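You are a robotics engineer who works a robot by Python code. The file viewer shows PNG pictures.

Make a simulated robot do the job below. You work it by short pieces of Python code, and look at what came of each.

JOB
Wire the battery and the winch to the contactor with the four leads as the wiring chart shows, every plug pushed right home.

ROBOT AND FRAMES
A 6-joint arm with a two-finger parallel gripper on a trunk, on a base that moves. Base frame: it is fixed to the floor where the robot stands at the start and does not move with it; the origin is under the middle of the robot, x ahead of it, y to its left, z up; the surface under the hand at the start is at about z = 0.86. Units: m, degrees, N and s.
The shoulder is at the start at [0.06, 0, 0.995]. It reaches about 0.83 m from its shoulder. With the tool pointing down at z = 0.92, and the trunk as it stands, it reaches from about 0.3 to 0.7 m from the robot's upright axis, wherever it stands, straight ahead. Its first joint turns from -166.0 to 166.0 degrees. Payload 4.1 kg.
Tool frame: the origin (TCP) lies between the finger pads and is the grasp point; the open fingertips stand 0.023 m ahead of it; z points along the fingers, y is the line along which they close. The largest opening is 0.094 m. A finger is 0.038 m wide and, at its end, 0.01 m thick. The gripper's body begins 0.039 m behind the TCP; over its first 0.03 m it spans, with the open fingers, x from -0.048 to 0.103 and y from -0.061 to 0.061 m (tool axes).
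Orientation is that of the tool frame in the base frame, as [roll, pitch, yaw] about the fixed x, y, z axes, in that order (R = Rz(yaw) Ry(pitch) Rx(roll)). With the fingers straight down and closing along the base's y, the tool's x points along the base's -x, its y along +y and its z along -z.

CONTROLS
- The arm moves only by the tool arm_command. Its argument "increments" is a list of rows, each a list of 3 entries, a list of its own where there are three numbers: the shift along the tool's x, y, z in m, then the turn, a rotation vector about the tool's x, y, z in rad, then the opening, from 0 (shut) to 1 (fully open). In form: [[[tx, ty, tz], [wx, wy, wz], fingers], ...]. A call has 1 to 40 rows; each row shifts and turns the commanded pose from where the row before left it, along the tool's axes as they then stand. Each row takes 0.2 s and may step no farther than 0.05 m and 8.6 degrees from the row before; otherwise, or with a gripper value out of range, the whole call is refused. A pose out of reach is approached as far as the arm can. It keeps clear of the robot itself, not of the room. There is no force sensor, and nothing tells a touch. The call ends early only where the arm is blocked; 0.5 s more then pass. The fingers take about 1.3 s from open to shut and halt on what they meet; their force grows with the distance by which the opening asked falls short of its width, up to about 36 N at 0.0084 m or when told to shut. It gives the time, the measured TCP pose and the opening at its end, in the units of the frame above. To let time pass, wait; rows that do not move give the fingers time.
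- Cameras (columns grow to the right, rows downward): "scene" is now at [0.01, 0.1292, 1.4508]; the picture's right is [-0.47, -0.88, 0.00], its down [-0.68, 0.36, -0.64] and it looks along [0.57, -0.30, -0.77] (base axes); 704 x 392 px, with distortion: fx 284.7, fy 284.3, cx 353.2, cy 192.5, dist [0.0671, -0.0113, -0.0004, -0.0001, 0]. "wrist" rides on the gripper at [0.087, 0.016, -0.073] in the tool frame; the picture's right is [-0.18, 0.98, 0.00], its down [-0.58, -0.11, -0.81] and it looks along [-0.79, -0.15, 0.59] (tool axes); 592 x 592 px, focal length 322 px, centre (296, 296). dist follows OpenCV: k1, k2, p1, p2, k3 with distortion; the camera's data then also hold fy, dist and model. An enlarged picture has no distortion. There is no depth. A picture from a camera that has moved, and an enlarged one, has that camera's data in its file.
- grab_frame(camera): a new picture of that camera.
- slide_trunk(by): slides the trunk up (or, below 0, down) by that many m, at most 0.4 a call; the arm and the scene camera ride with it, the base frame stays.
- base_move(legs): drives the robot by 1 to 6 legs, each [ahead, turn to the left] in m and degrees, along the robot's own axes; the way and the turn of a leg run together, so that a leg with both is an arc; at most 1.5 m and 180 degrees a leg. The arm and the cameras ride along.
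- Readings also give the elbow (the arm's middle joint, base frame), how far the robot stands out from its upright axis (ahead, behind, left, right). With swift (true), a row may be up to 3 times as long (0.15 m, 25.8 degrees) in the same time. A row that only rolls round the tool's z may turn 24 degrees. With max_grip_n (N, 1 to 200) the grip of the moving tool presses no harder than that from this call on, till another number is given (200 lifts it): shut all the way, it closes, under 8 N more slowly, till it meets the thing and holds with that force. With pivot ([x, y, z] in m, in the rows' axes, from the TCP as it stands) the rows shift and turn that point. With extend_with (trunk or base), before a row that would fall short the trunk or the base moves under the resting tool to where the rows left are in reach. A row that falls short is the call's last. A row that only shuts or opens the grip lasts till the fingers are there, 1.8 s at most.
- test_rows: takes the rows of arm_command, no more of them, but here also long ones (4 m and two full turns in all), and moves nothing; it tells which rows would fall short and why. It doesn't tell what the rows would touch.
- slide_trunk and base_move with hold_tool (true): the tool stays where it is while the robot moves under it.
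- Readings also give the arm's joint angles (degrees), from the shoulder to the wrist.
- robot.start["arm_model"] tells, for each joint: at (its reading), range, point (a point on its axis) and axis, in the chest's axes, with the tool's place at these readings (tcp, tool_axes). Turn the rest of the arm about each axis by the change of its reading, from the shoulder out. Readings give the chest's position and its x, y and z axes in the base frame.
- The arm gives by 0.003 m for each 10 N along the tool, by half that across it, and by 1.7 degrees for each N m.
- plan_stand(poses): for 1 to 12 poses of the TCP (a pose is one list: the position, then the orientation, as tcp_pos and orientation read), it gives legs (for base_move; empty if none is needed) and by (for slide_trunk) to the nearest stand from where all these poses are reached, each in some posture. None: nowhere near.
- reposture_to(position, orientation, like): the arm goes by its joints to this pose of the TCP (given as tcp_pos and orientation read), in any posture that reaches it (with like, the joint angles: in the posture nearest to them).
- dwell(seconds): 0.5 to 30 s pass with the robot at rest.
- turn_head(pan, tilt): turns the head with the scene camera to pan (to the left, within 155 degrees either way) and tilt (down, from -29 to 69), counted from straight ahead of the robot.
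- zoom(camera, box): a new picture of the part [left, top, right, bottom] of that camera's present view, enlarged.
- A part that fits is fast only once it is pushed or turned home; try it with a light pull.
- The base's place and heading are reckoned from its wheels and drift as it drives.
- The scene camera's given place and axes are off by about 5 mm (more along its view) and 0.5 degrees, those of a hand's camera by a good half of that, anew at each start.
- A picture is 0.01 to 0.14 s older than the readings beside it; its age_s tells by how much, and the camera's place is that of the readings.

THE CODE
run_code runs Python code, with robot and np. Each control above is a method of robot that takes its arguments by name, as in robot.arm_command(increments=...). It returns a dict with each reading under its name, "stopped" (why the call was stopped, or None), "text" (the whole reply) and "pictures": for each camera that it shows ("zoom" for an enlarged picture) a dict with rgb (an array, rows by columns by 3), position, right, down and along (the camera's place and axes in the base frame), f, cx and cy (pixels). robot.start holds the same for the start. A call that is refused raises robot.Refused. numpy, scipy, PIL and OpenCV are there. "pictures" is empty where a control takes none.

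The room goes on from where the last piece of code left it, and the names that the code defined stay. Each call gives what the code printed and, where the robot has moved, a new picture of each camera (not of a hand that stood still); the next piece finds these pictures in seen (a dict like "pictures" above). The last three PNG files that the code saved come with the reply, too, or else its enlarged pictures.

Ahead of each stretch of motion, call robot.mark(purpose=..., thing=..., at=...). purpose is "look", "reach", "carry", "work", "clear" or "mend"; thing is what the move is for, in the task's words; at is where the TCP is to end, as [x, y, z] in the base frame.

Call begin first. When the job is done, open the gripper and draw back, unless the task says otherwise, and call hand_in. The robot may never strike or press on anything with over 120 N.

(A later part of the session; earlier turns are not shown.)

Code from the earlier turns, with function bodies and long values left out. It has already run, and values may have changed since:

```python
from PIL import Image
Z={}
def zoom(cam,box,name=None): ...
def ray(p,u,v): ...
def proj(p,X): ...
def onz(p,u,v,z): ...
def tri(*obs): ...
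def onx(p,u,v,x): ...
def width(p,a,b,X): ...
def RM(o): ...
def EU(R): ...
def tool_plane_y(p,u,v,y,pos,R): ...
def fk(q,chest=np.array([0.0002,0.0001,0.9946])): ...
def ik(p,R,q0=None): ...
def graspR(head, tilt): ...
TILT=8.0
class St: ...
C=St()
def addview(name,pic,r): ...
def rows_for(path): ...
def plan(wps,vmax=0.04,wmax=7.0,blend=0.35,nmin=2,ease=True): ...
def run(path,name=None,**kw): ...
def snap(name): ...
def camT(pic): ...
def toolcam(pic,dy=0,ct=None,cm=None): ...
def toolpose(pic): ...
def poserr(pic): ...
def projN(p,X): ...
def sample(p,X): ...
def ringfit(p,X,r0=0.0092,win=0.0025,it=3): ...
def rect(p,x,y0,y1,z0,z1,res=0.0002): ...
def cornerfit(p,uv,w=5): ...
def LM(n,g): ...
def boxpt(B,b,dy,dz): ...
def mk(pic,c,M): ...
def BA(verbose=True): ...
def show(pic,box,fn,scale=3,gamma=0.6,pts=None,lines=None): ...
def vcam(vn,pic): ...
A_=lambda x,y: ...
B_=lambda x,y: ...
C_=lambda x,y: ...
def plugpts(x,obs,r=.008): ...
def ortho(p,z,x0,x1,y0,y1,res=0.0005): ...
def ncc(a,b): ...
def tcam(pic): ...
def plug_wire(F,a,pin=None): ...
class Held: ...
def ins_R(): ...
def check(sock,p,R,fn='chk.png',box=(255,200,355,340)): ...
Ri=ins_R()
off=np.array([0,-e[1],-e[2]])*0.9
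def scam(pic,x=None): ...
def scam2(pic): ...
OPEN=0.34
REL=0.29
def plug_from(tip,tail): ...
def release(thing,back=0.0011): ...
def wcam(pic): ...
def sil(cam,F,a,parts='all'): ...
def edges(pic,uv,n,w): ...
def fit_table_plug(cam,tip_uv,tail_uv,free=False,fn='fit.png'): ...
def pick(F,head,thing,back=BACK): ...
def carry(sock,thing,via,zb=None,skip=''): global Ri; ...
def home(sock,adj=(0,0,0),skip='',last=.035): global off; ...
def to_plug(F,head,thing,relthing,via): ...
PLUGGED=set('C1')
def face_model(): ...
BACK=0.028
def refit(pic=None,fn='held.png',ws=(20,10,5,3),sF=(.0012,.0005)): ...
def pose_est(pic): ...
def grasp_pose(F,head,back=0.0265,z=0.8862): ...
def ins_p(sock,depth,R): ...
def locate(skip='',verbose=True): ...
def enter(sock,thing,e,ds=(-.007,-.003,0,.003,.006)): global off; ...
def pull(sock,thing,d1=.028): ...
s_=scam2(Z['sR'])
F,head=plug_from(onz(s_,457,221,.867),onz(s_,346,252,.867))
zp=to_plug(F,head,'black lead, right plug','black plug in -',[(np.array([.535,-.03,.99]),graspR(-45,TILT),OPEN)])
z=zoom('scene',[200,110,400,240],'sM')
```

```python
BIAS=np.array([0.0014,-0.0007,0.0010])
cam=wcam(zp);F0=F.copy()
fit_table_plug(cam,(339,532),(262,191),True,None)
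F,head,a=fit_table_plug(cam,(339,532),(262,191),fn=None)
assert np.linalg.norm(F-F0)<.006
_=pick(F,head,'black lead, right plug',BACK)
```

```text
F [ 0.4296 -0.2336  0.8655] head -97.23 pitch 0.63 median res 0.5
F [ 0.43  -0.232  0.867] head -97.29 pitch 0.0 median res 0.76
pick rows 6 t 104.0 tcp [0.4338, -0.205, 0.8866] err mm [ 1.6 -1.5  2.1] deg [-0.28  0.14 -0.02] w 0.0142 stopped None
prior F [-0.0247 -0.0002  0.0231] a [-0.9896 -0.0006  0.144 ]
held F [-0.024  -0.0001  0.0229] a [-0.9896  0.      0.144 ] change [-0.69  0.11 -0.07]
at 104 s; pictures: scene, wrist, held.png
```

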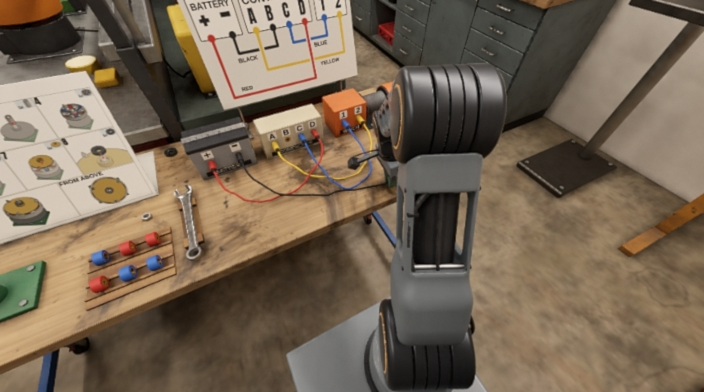

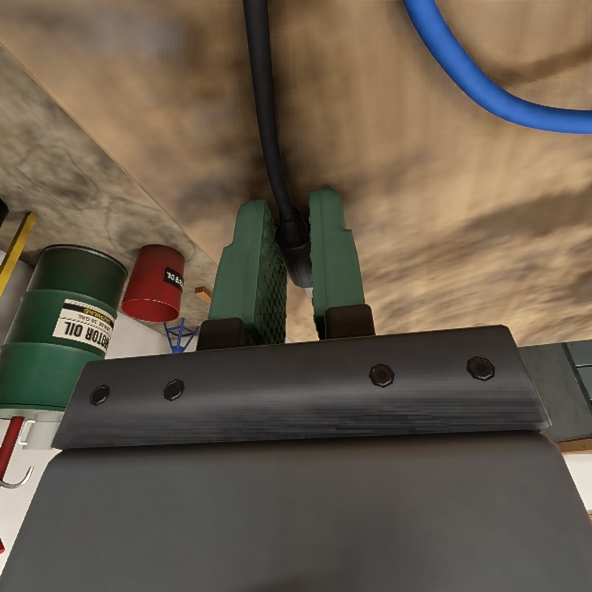

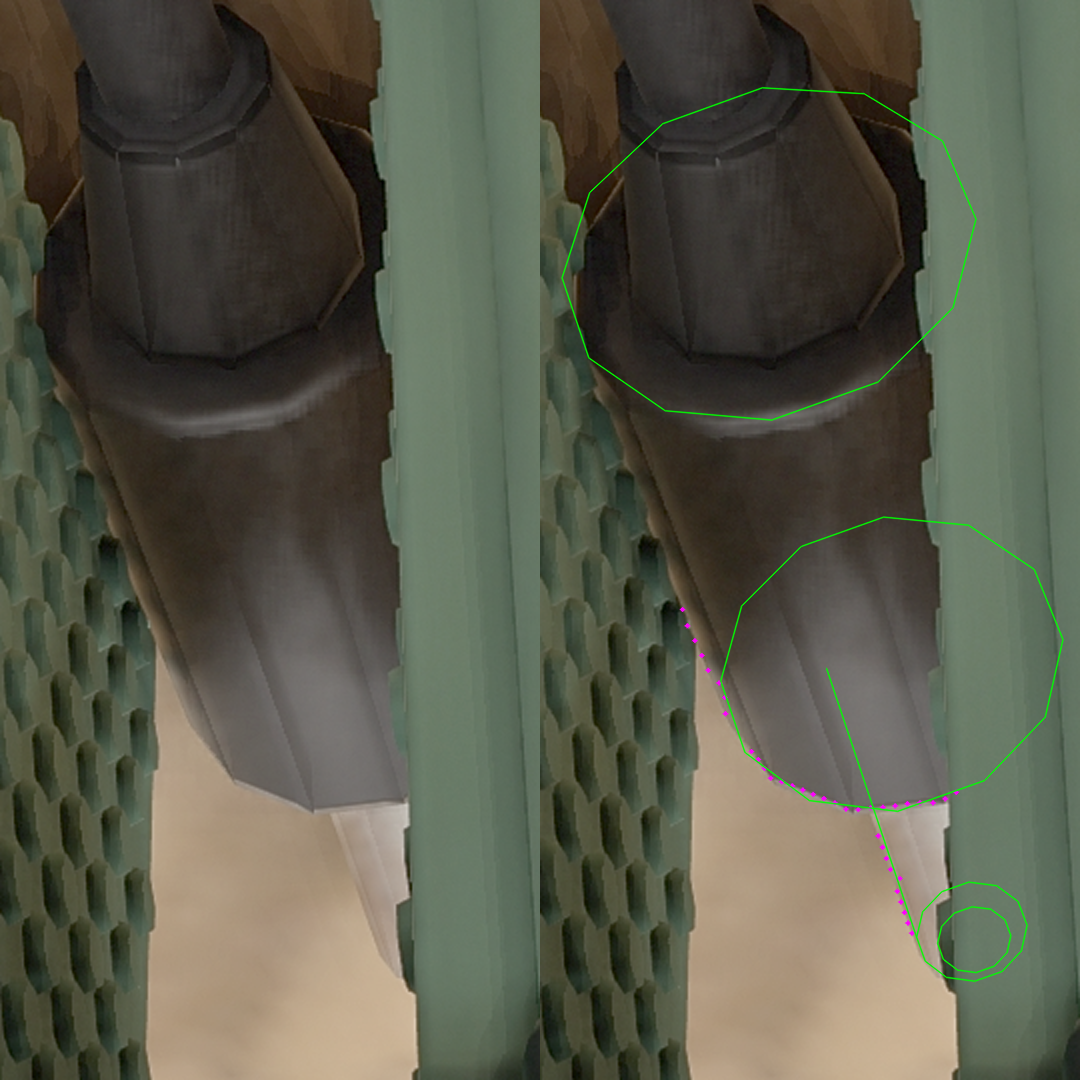

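```python
BIAS=np.array([0.001,-0.0006,0.0014])
e=carry('B','black plug to contactor socket B',[(C.p+[0,.008,.04],graspR(-92,TILT),0),(np.array([.465,-.10,.97]),graspR(-48,TILT),0),(np.array([.545,-.008,.962]),graspR(-6,TILT),0)])
```

```text
every row is in reach
pre B rows 18 t 108.0 tcp [0.6122, 0.0055, 0.9349] err mm [ 1.7 -0.3  3.4] deg [ 0.    0.08 -0.13] w 0.0142 stopped None
held F [-0.0239 -0.0001  0.0228] a [-0.9896  0.      0.144 ] change [-0.16  0.08 -0.07]
inliers {'-p': '4/4', '1p': '41/41', 'Ap': '12/12', 'B': '22/22', 'Bp': '7/7', 'Dp': '13/13'} 
 pose-aim mm [0.16 0.85 1.29] deg [-0.03  0.05  0.01]
tip - socket mm [-10.03   0.81   1.33] axis [ 1.     -0.0029 -0.0009]
at 108 s; pictures: scene, wrist, chk.png
```

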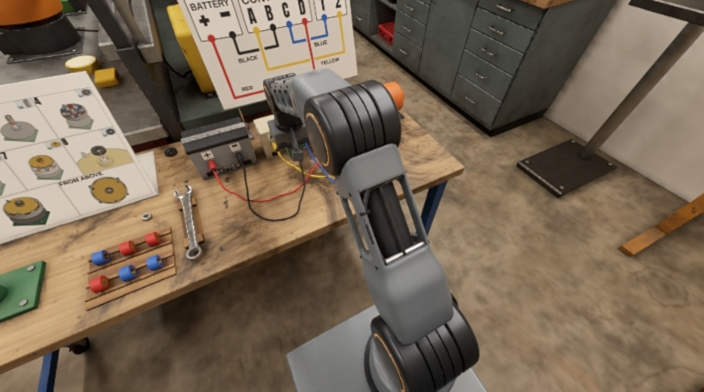

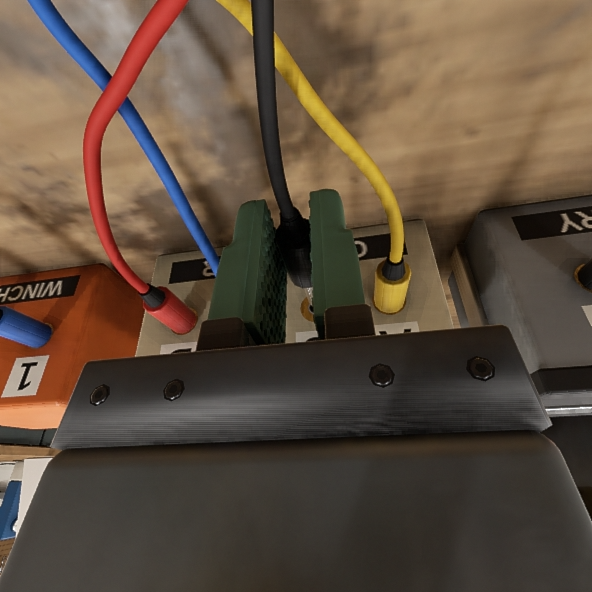

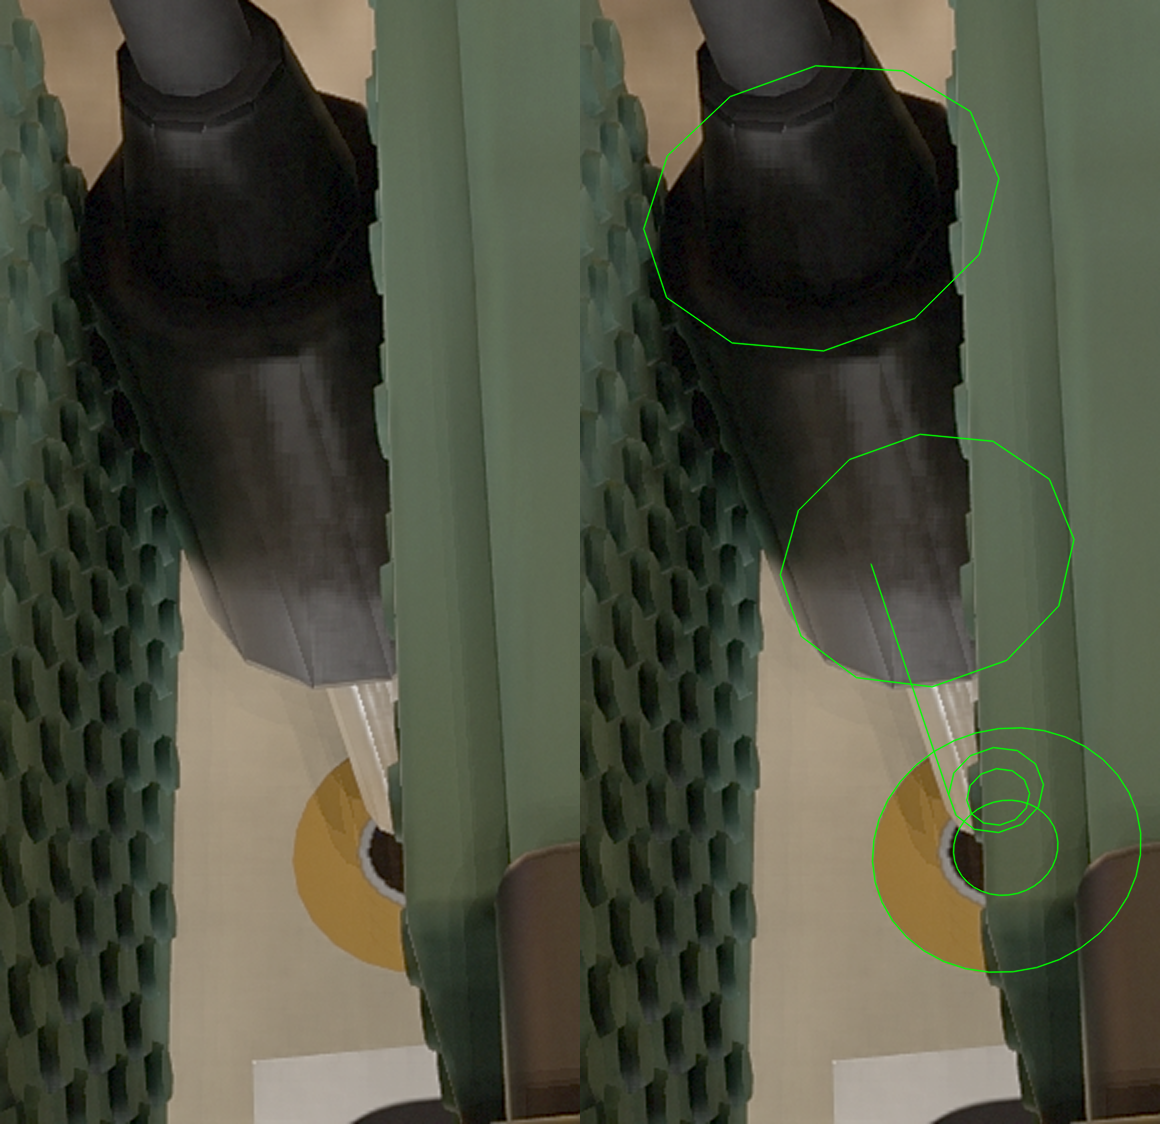

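```python
e=enter('B','push black plug into socket B',e*np.array([1,.65,.95]))
```

```text
enter B rows 5 t 109.4 tcp [0.6272, 0.0055, 0.9323] err mm [0.5 0.3 2. ] deg [-0.1  -0.32 -0.14] w 0.0142 stopped None
inliers {'1p': '19/19', 'Ap': '15/15', 'B': '19/19', 'Bp': '9/9', 'Dp': '19/19'} 
 pose-aim mm [0.37 0.96 0.7 ] deg [-0.11 -0.34 -0.18]
tip - socket mm [ 6.48  0.14 -0.14] axis [ 1.     -0.0061  0.006 ]
at 109 s; pictures: scene, wrist, chk.png
```

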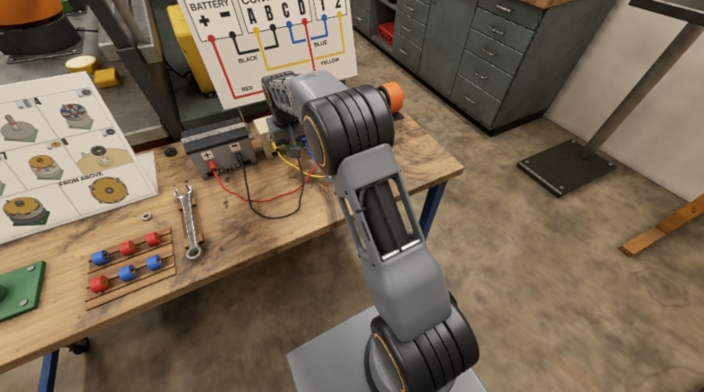

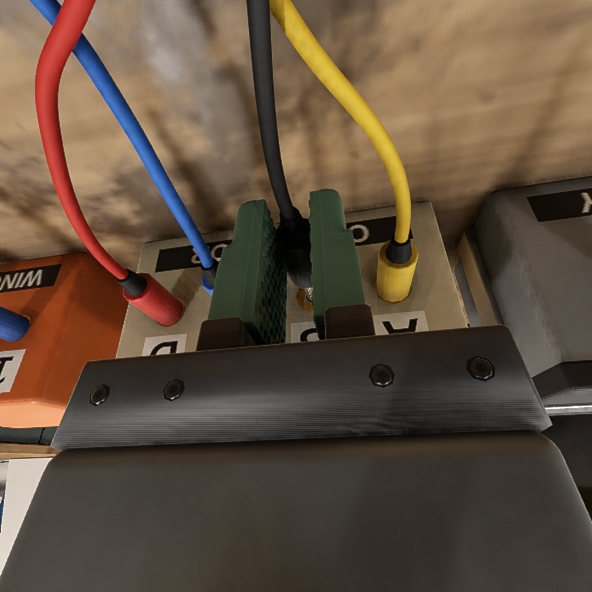

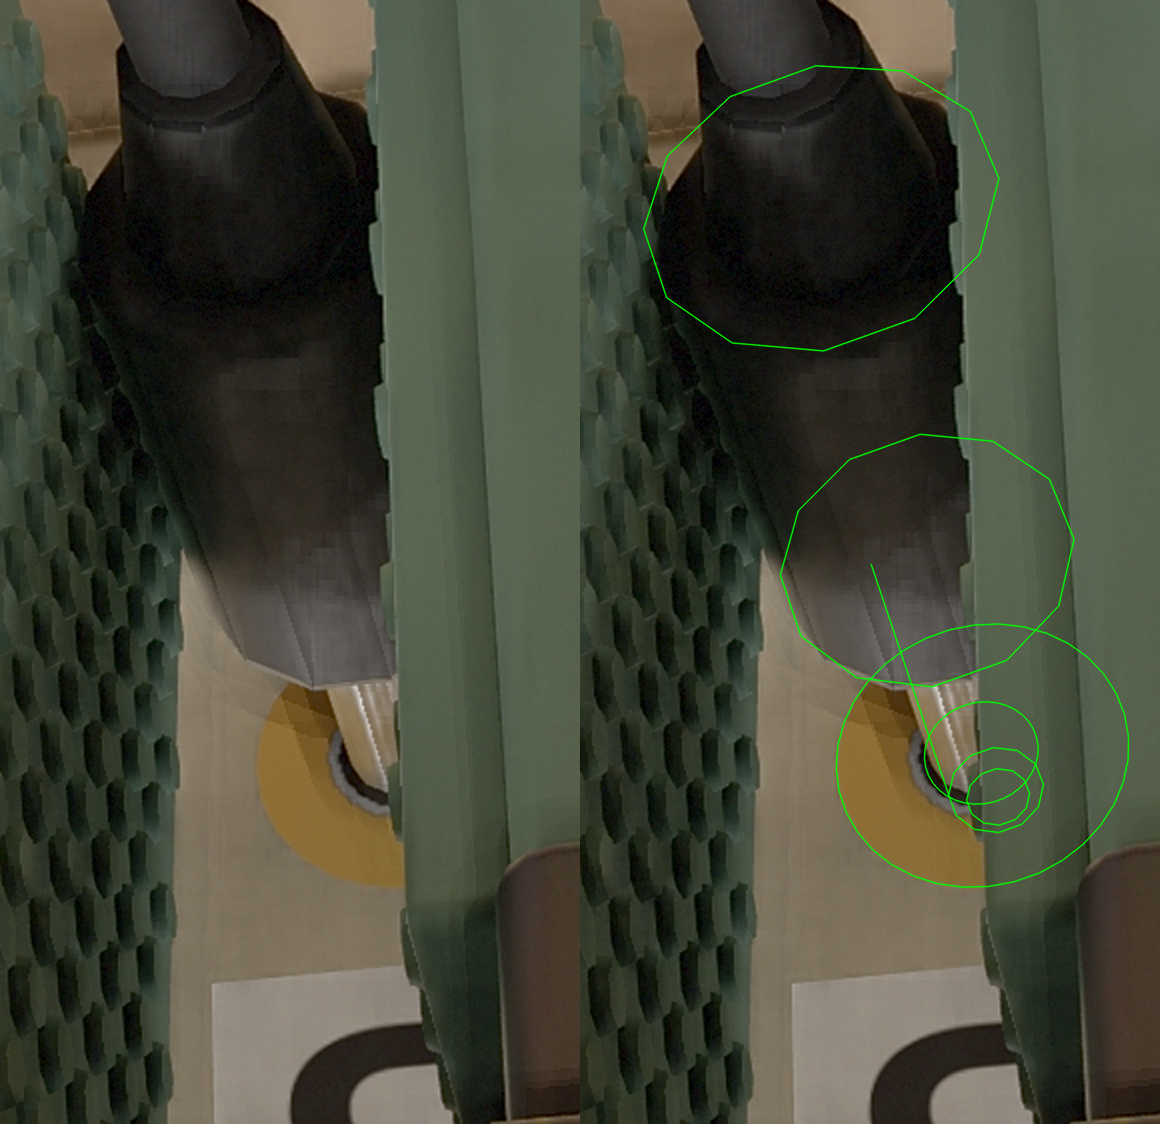

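```python
e=home('B',last=.0348)
```

```text
home B rows 7 t 111.0 tcp [0.6503, 0.0041, 0.9337] err mm [-5.2 -1.   3.4] deg [ 0.    0.58 -0.03] w 0.0142 stopped None
inliers {'Ap': '29/29', 'B': '4/4', 'Bp': '4/4', 'Cp': '10/10', 'Dp': '28/28'} 
 pose-aim mm [-5.93  0.7   1.62] deg [-0.04  0.62 -0.09]
tip - socket mm [28.66 -0.11 -0.17] axis [ 0.9999 -0.0046 -0.0109]
at 111 s; pictures: scene, wrist, chk.png
```

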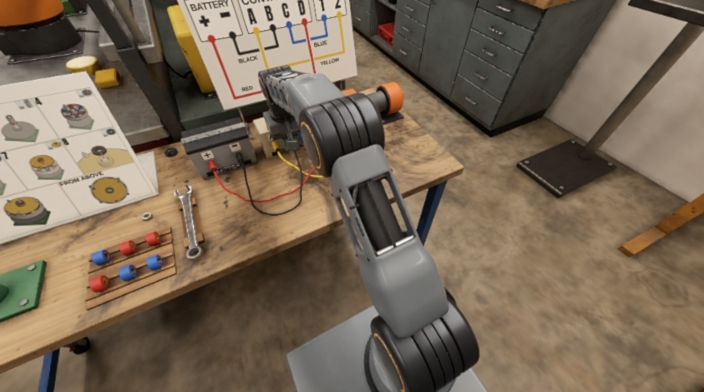

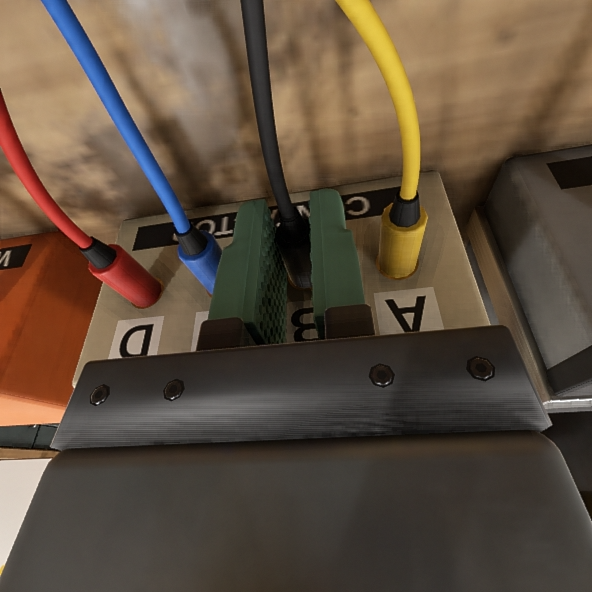

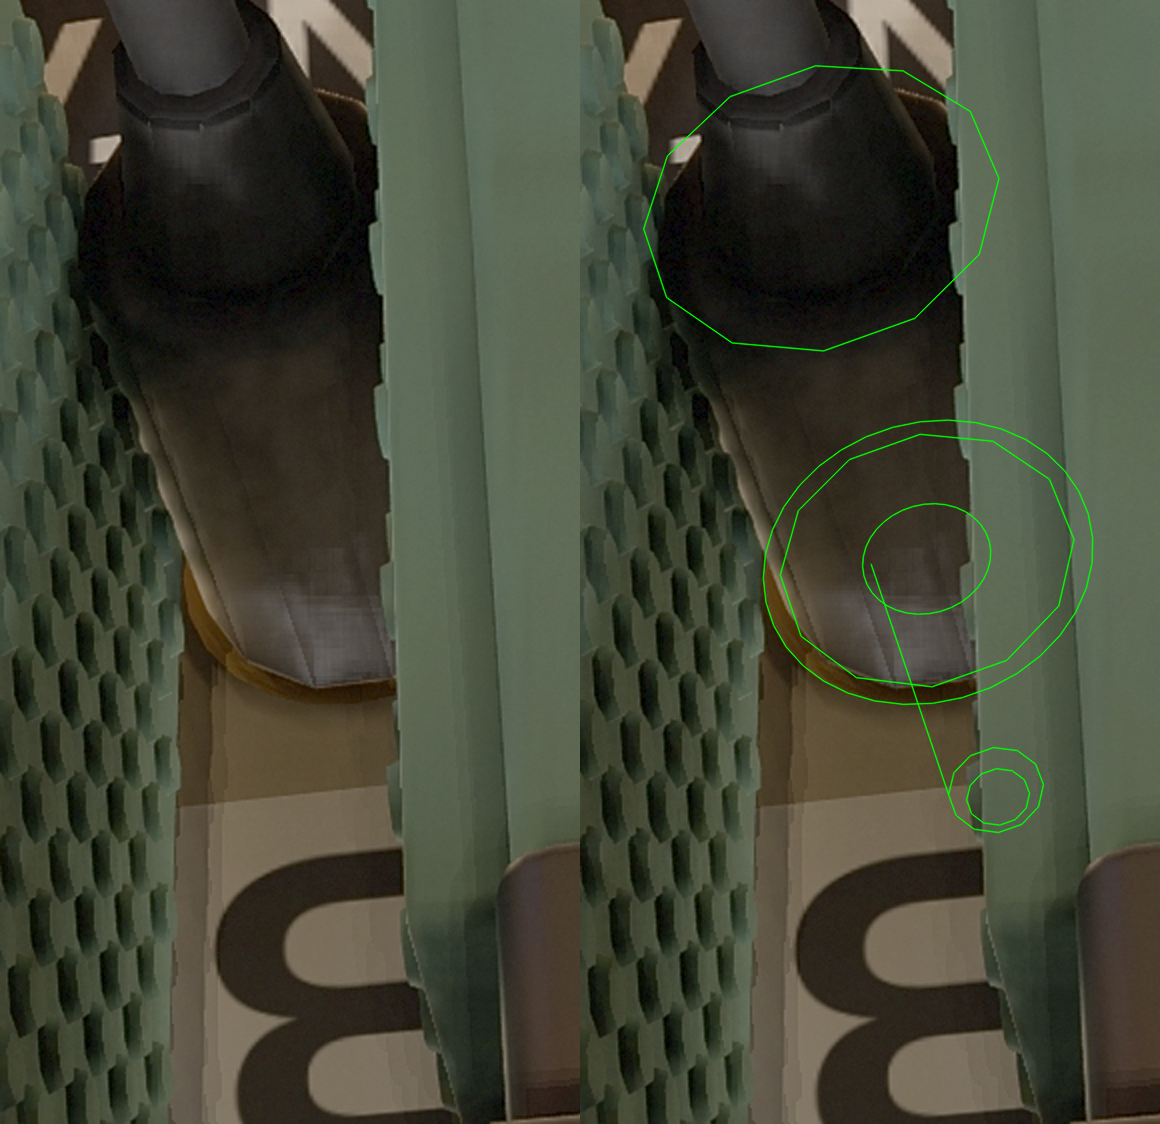

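```python
e=pull('B','light pull on black plug in B',.0273)
```

```text
pull B rows 2 t 111.7 tcp [0.6509, 0.0046, 0.9328] err mm [ 2.9 -0.6  2.5] deg [-0.   -0.22 -0.13] w 0.0142 stopped None
inliers {'Ap': '29/29', 'B': '4/4', 'Bp': '4/4', 'Cp': '9/9', 'Dp': '27/27'} 
 pose-aim mm [1.26 0.67 0.98] deg [-0.04 -0.22 -0.1 ]
tip - socket mm [28.63 -0.12  0.02] axis [ 1.     -0.0047  0.0039]
at 112 s; pictures: scene, wrist, chk.png
```

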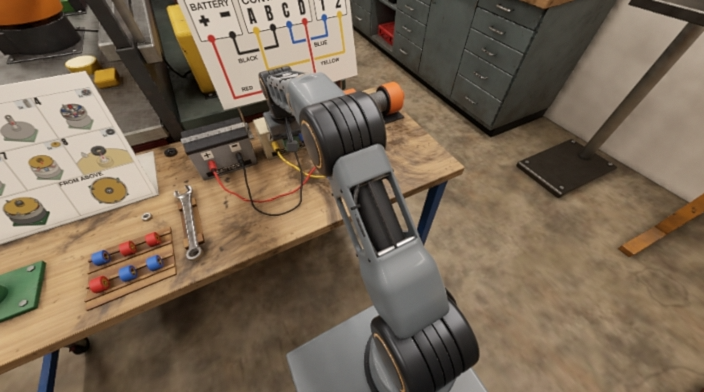

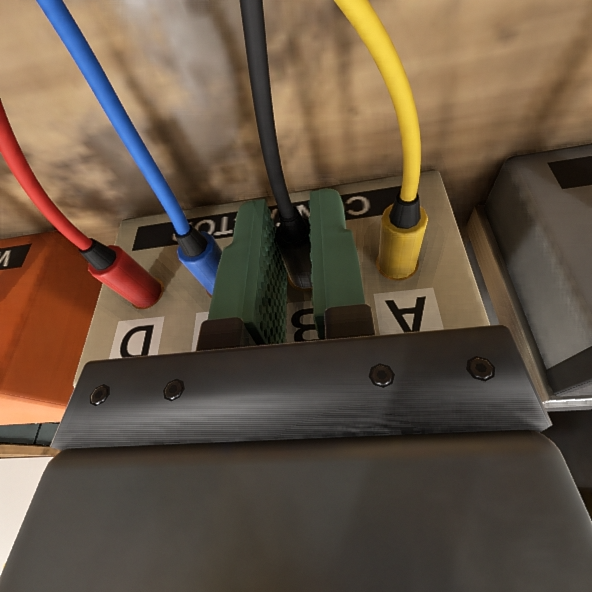

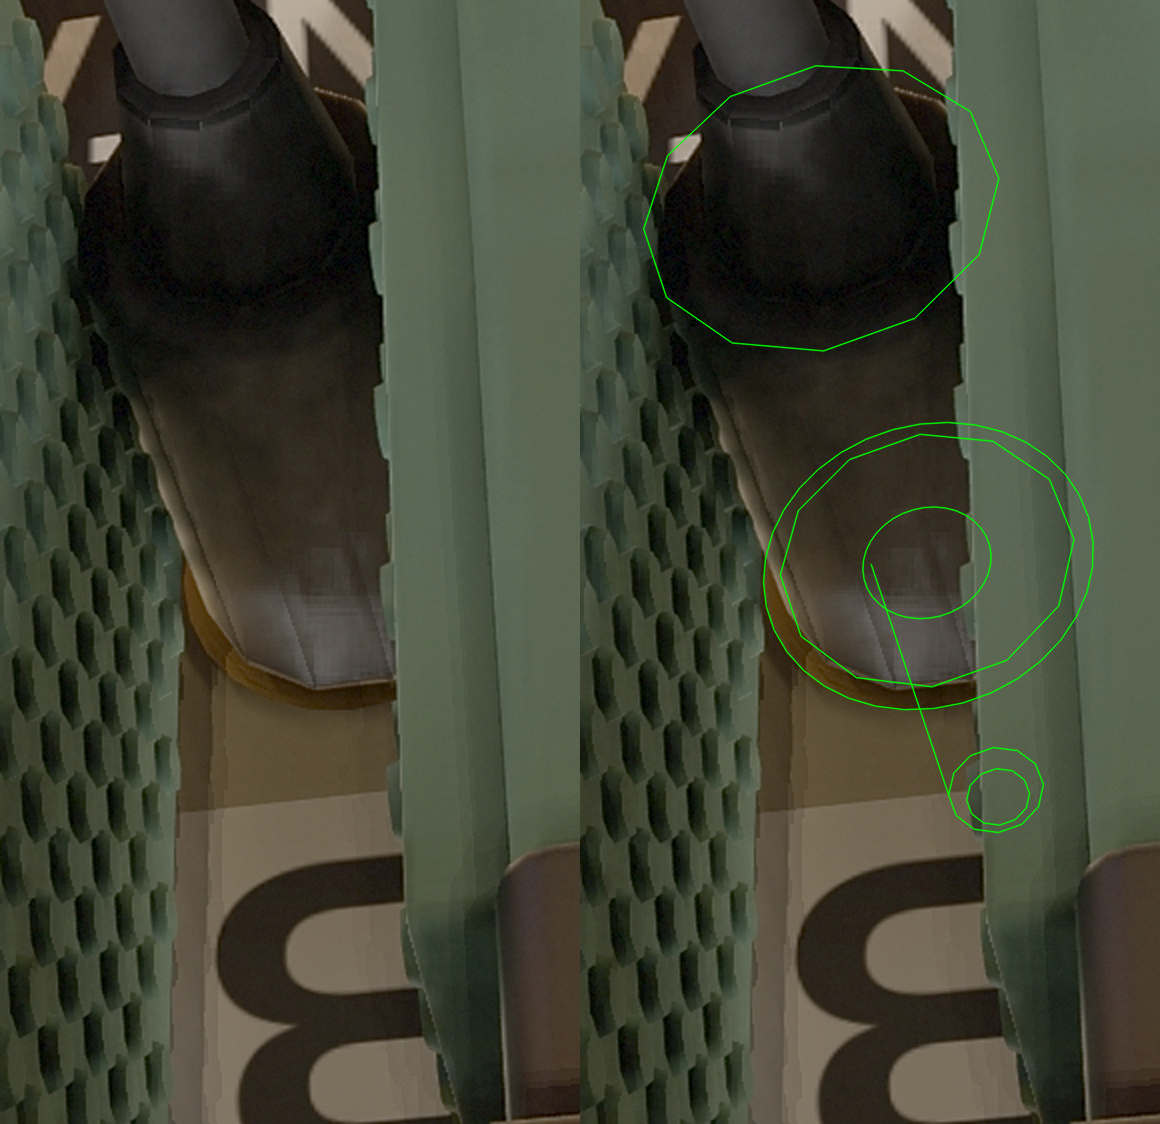

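```python
PLUGGED.add('B')
release('black plug in B')
end=np.array([.555,-.01,1.11]);robot.mark(purpose='clear',thing='draw back from the leads',at=list(map(float,end)))
run(plan([(C.p-C.R[:,2]*.045,C.R,REL),(end,graspR(0,4),1.0)],vmax=.035),'clear')
za=zoom('wrist',[0,130,170,300],'fa');zb=zoom('wrist',[170,100,400,270],'fb');zc=zoom('wrist',[420,60,592,232],'fc')
```

```text
open rows 2 t 112.3 tcp [0.6492, 0.0054, 0.9324] err mm [0.1 0.2 2.1] deg [-0.1  -0.22 -0.04] w 0.0274 stopped None
clear rows 8 t 114.3 tcp [0.5549, -0.0085, 1.1118] err mm [-0.1  1.5  1.8] deg [-0.  -0.1 -0.2] w 0.094 stopped None
at 114 s; pictures: scene, wrist, 332_zoom.png, 333_zoom.png, 334_zoom.png
```

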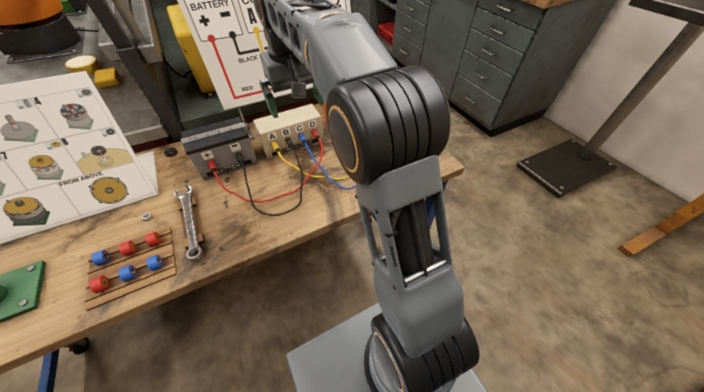

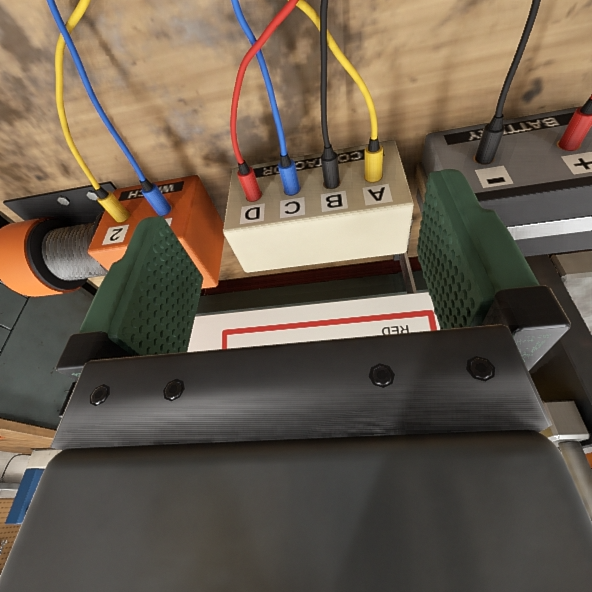

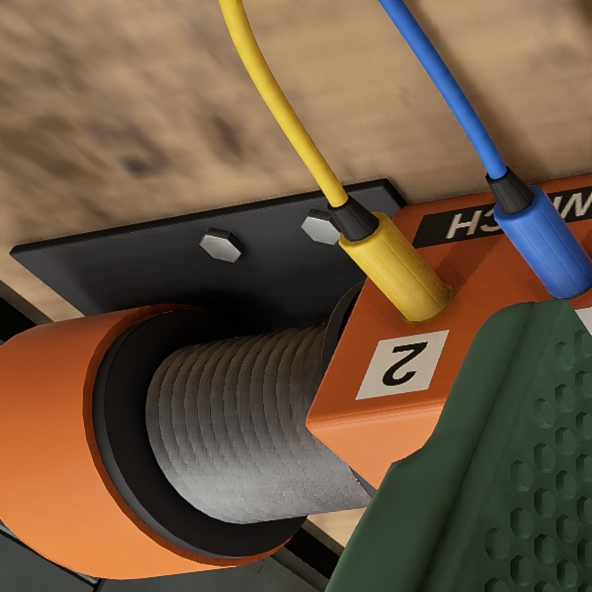

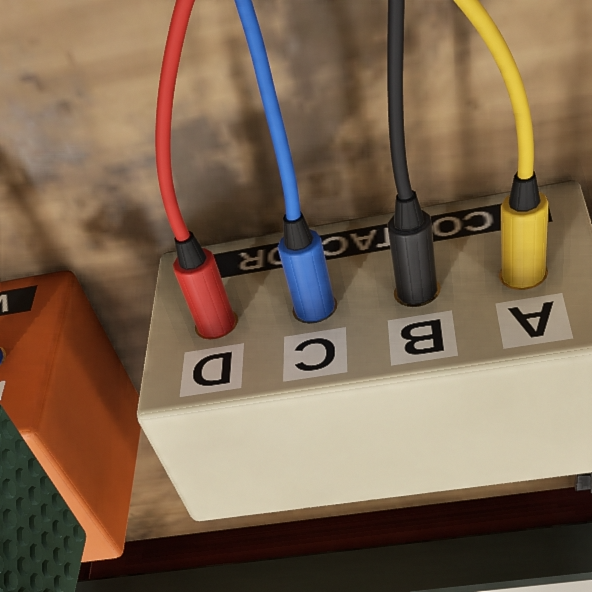

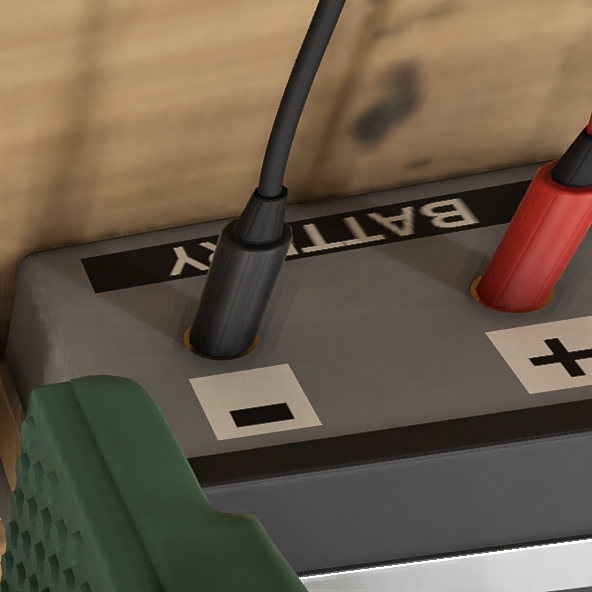

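```python
ims=[]
for b in ([85,160,185,260],[222,130,322,230],[305,120,405,220],[465,85,592,212]):
    ims.append(zoom('wrist',b)['rgb'])
Image.fromarray(np.vstack([np.hstack(ims[:2]),np.hstack(ims[2:])])).save('final.png')
z=zoom('scene',[60,100,380,300]);Image.fromarray(z['rgb']).save('final_scene.png')
```

```text
at 114 s; pictures: final.png, final_scene.png
```

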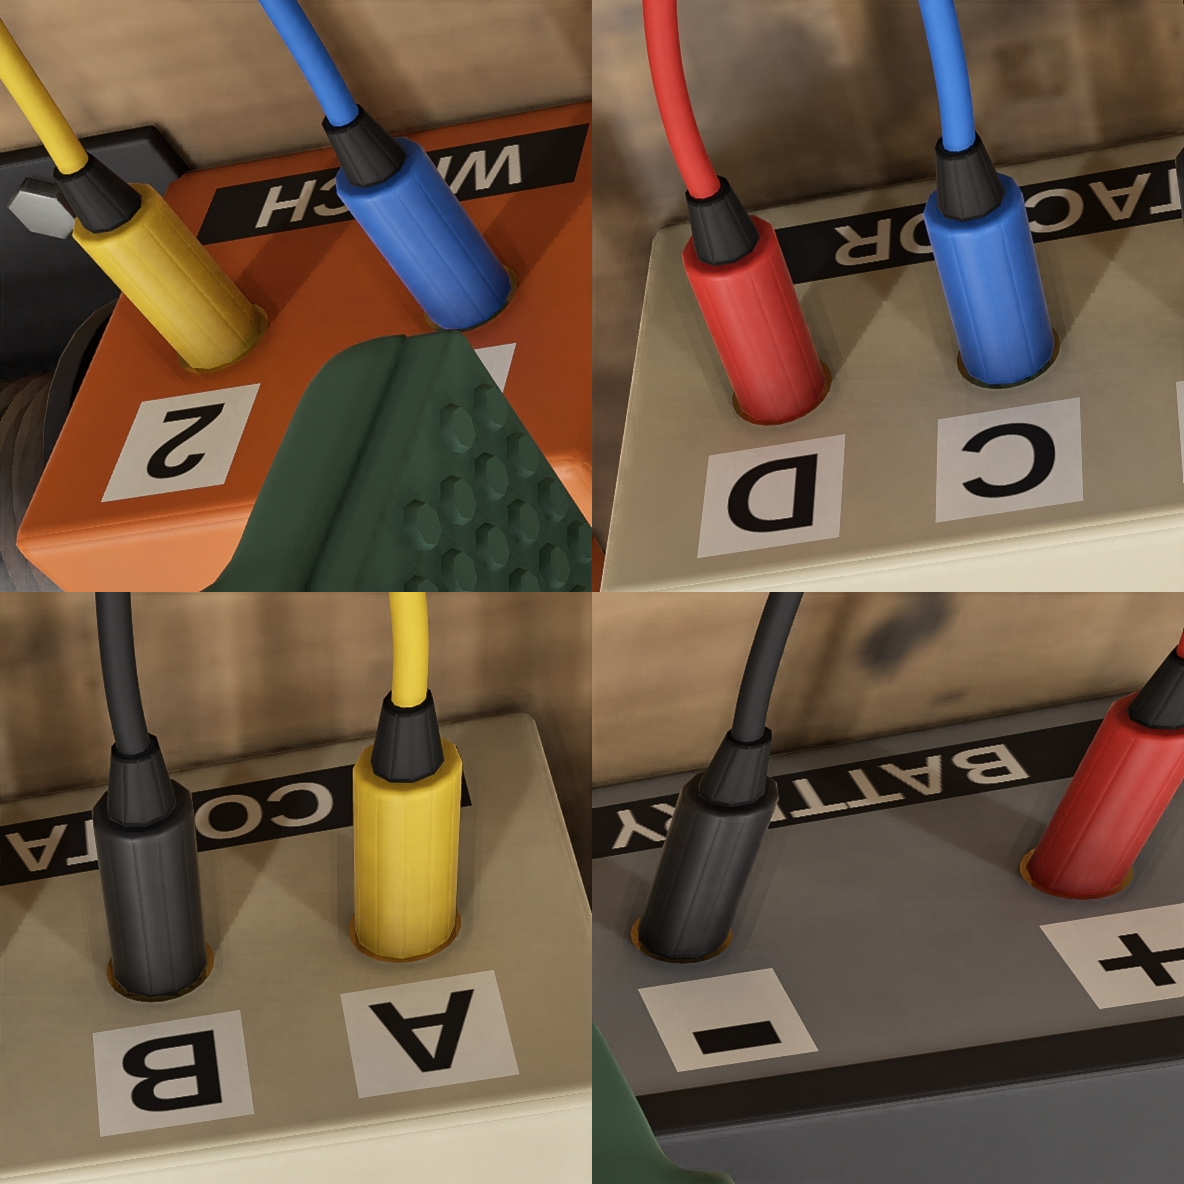

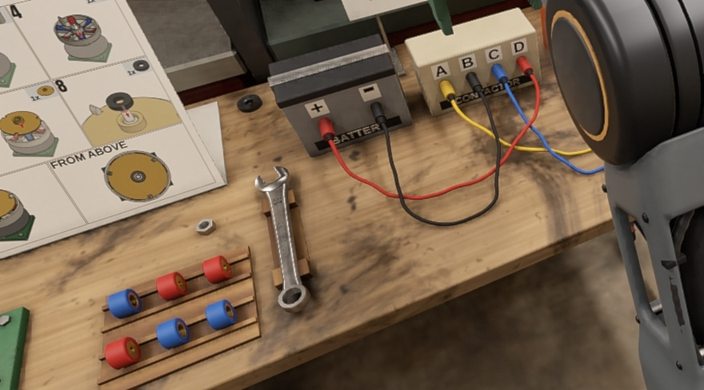

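Request:
hand_in()

```text
Handed in.
```

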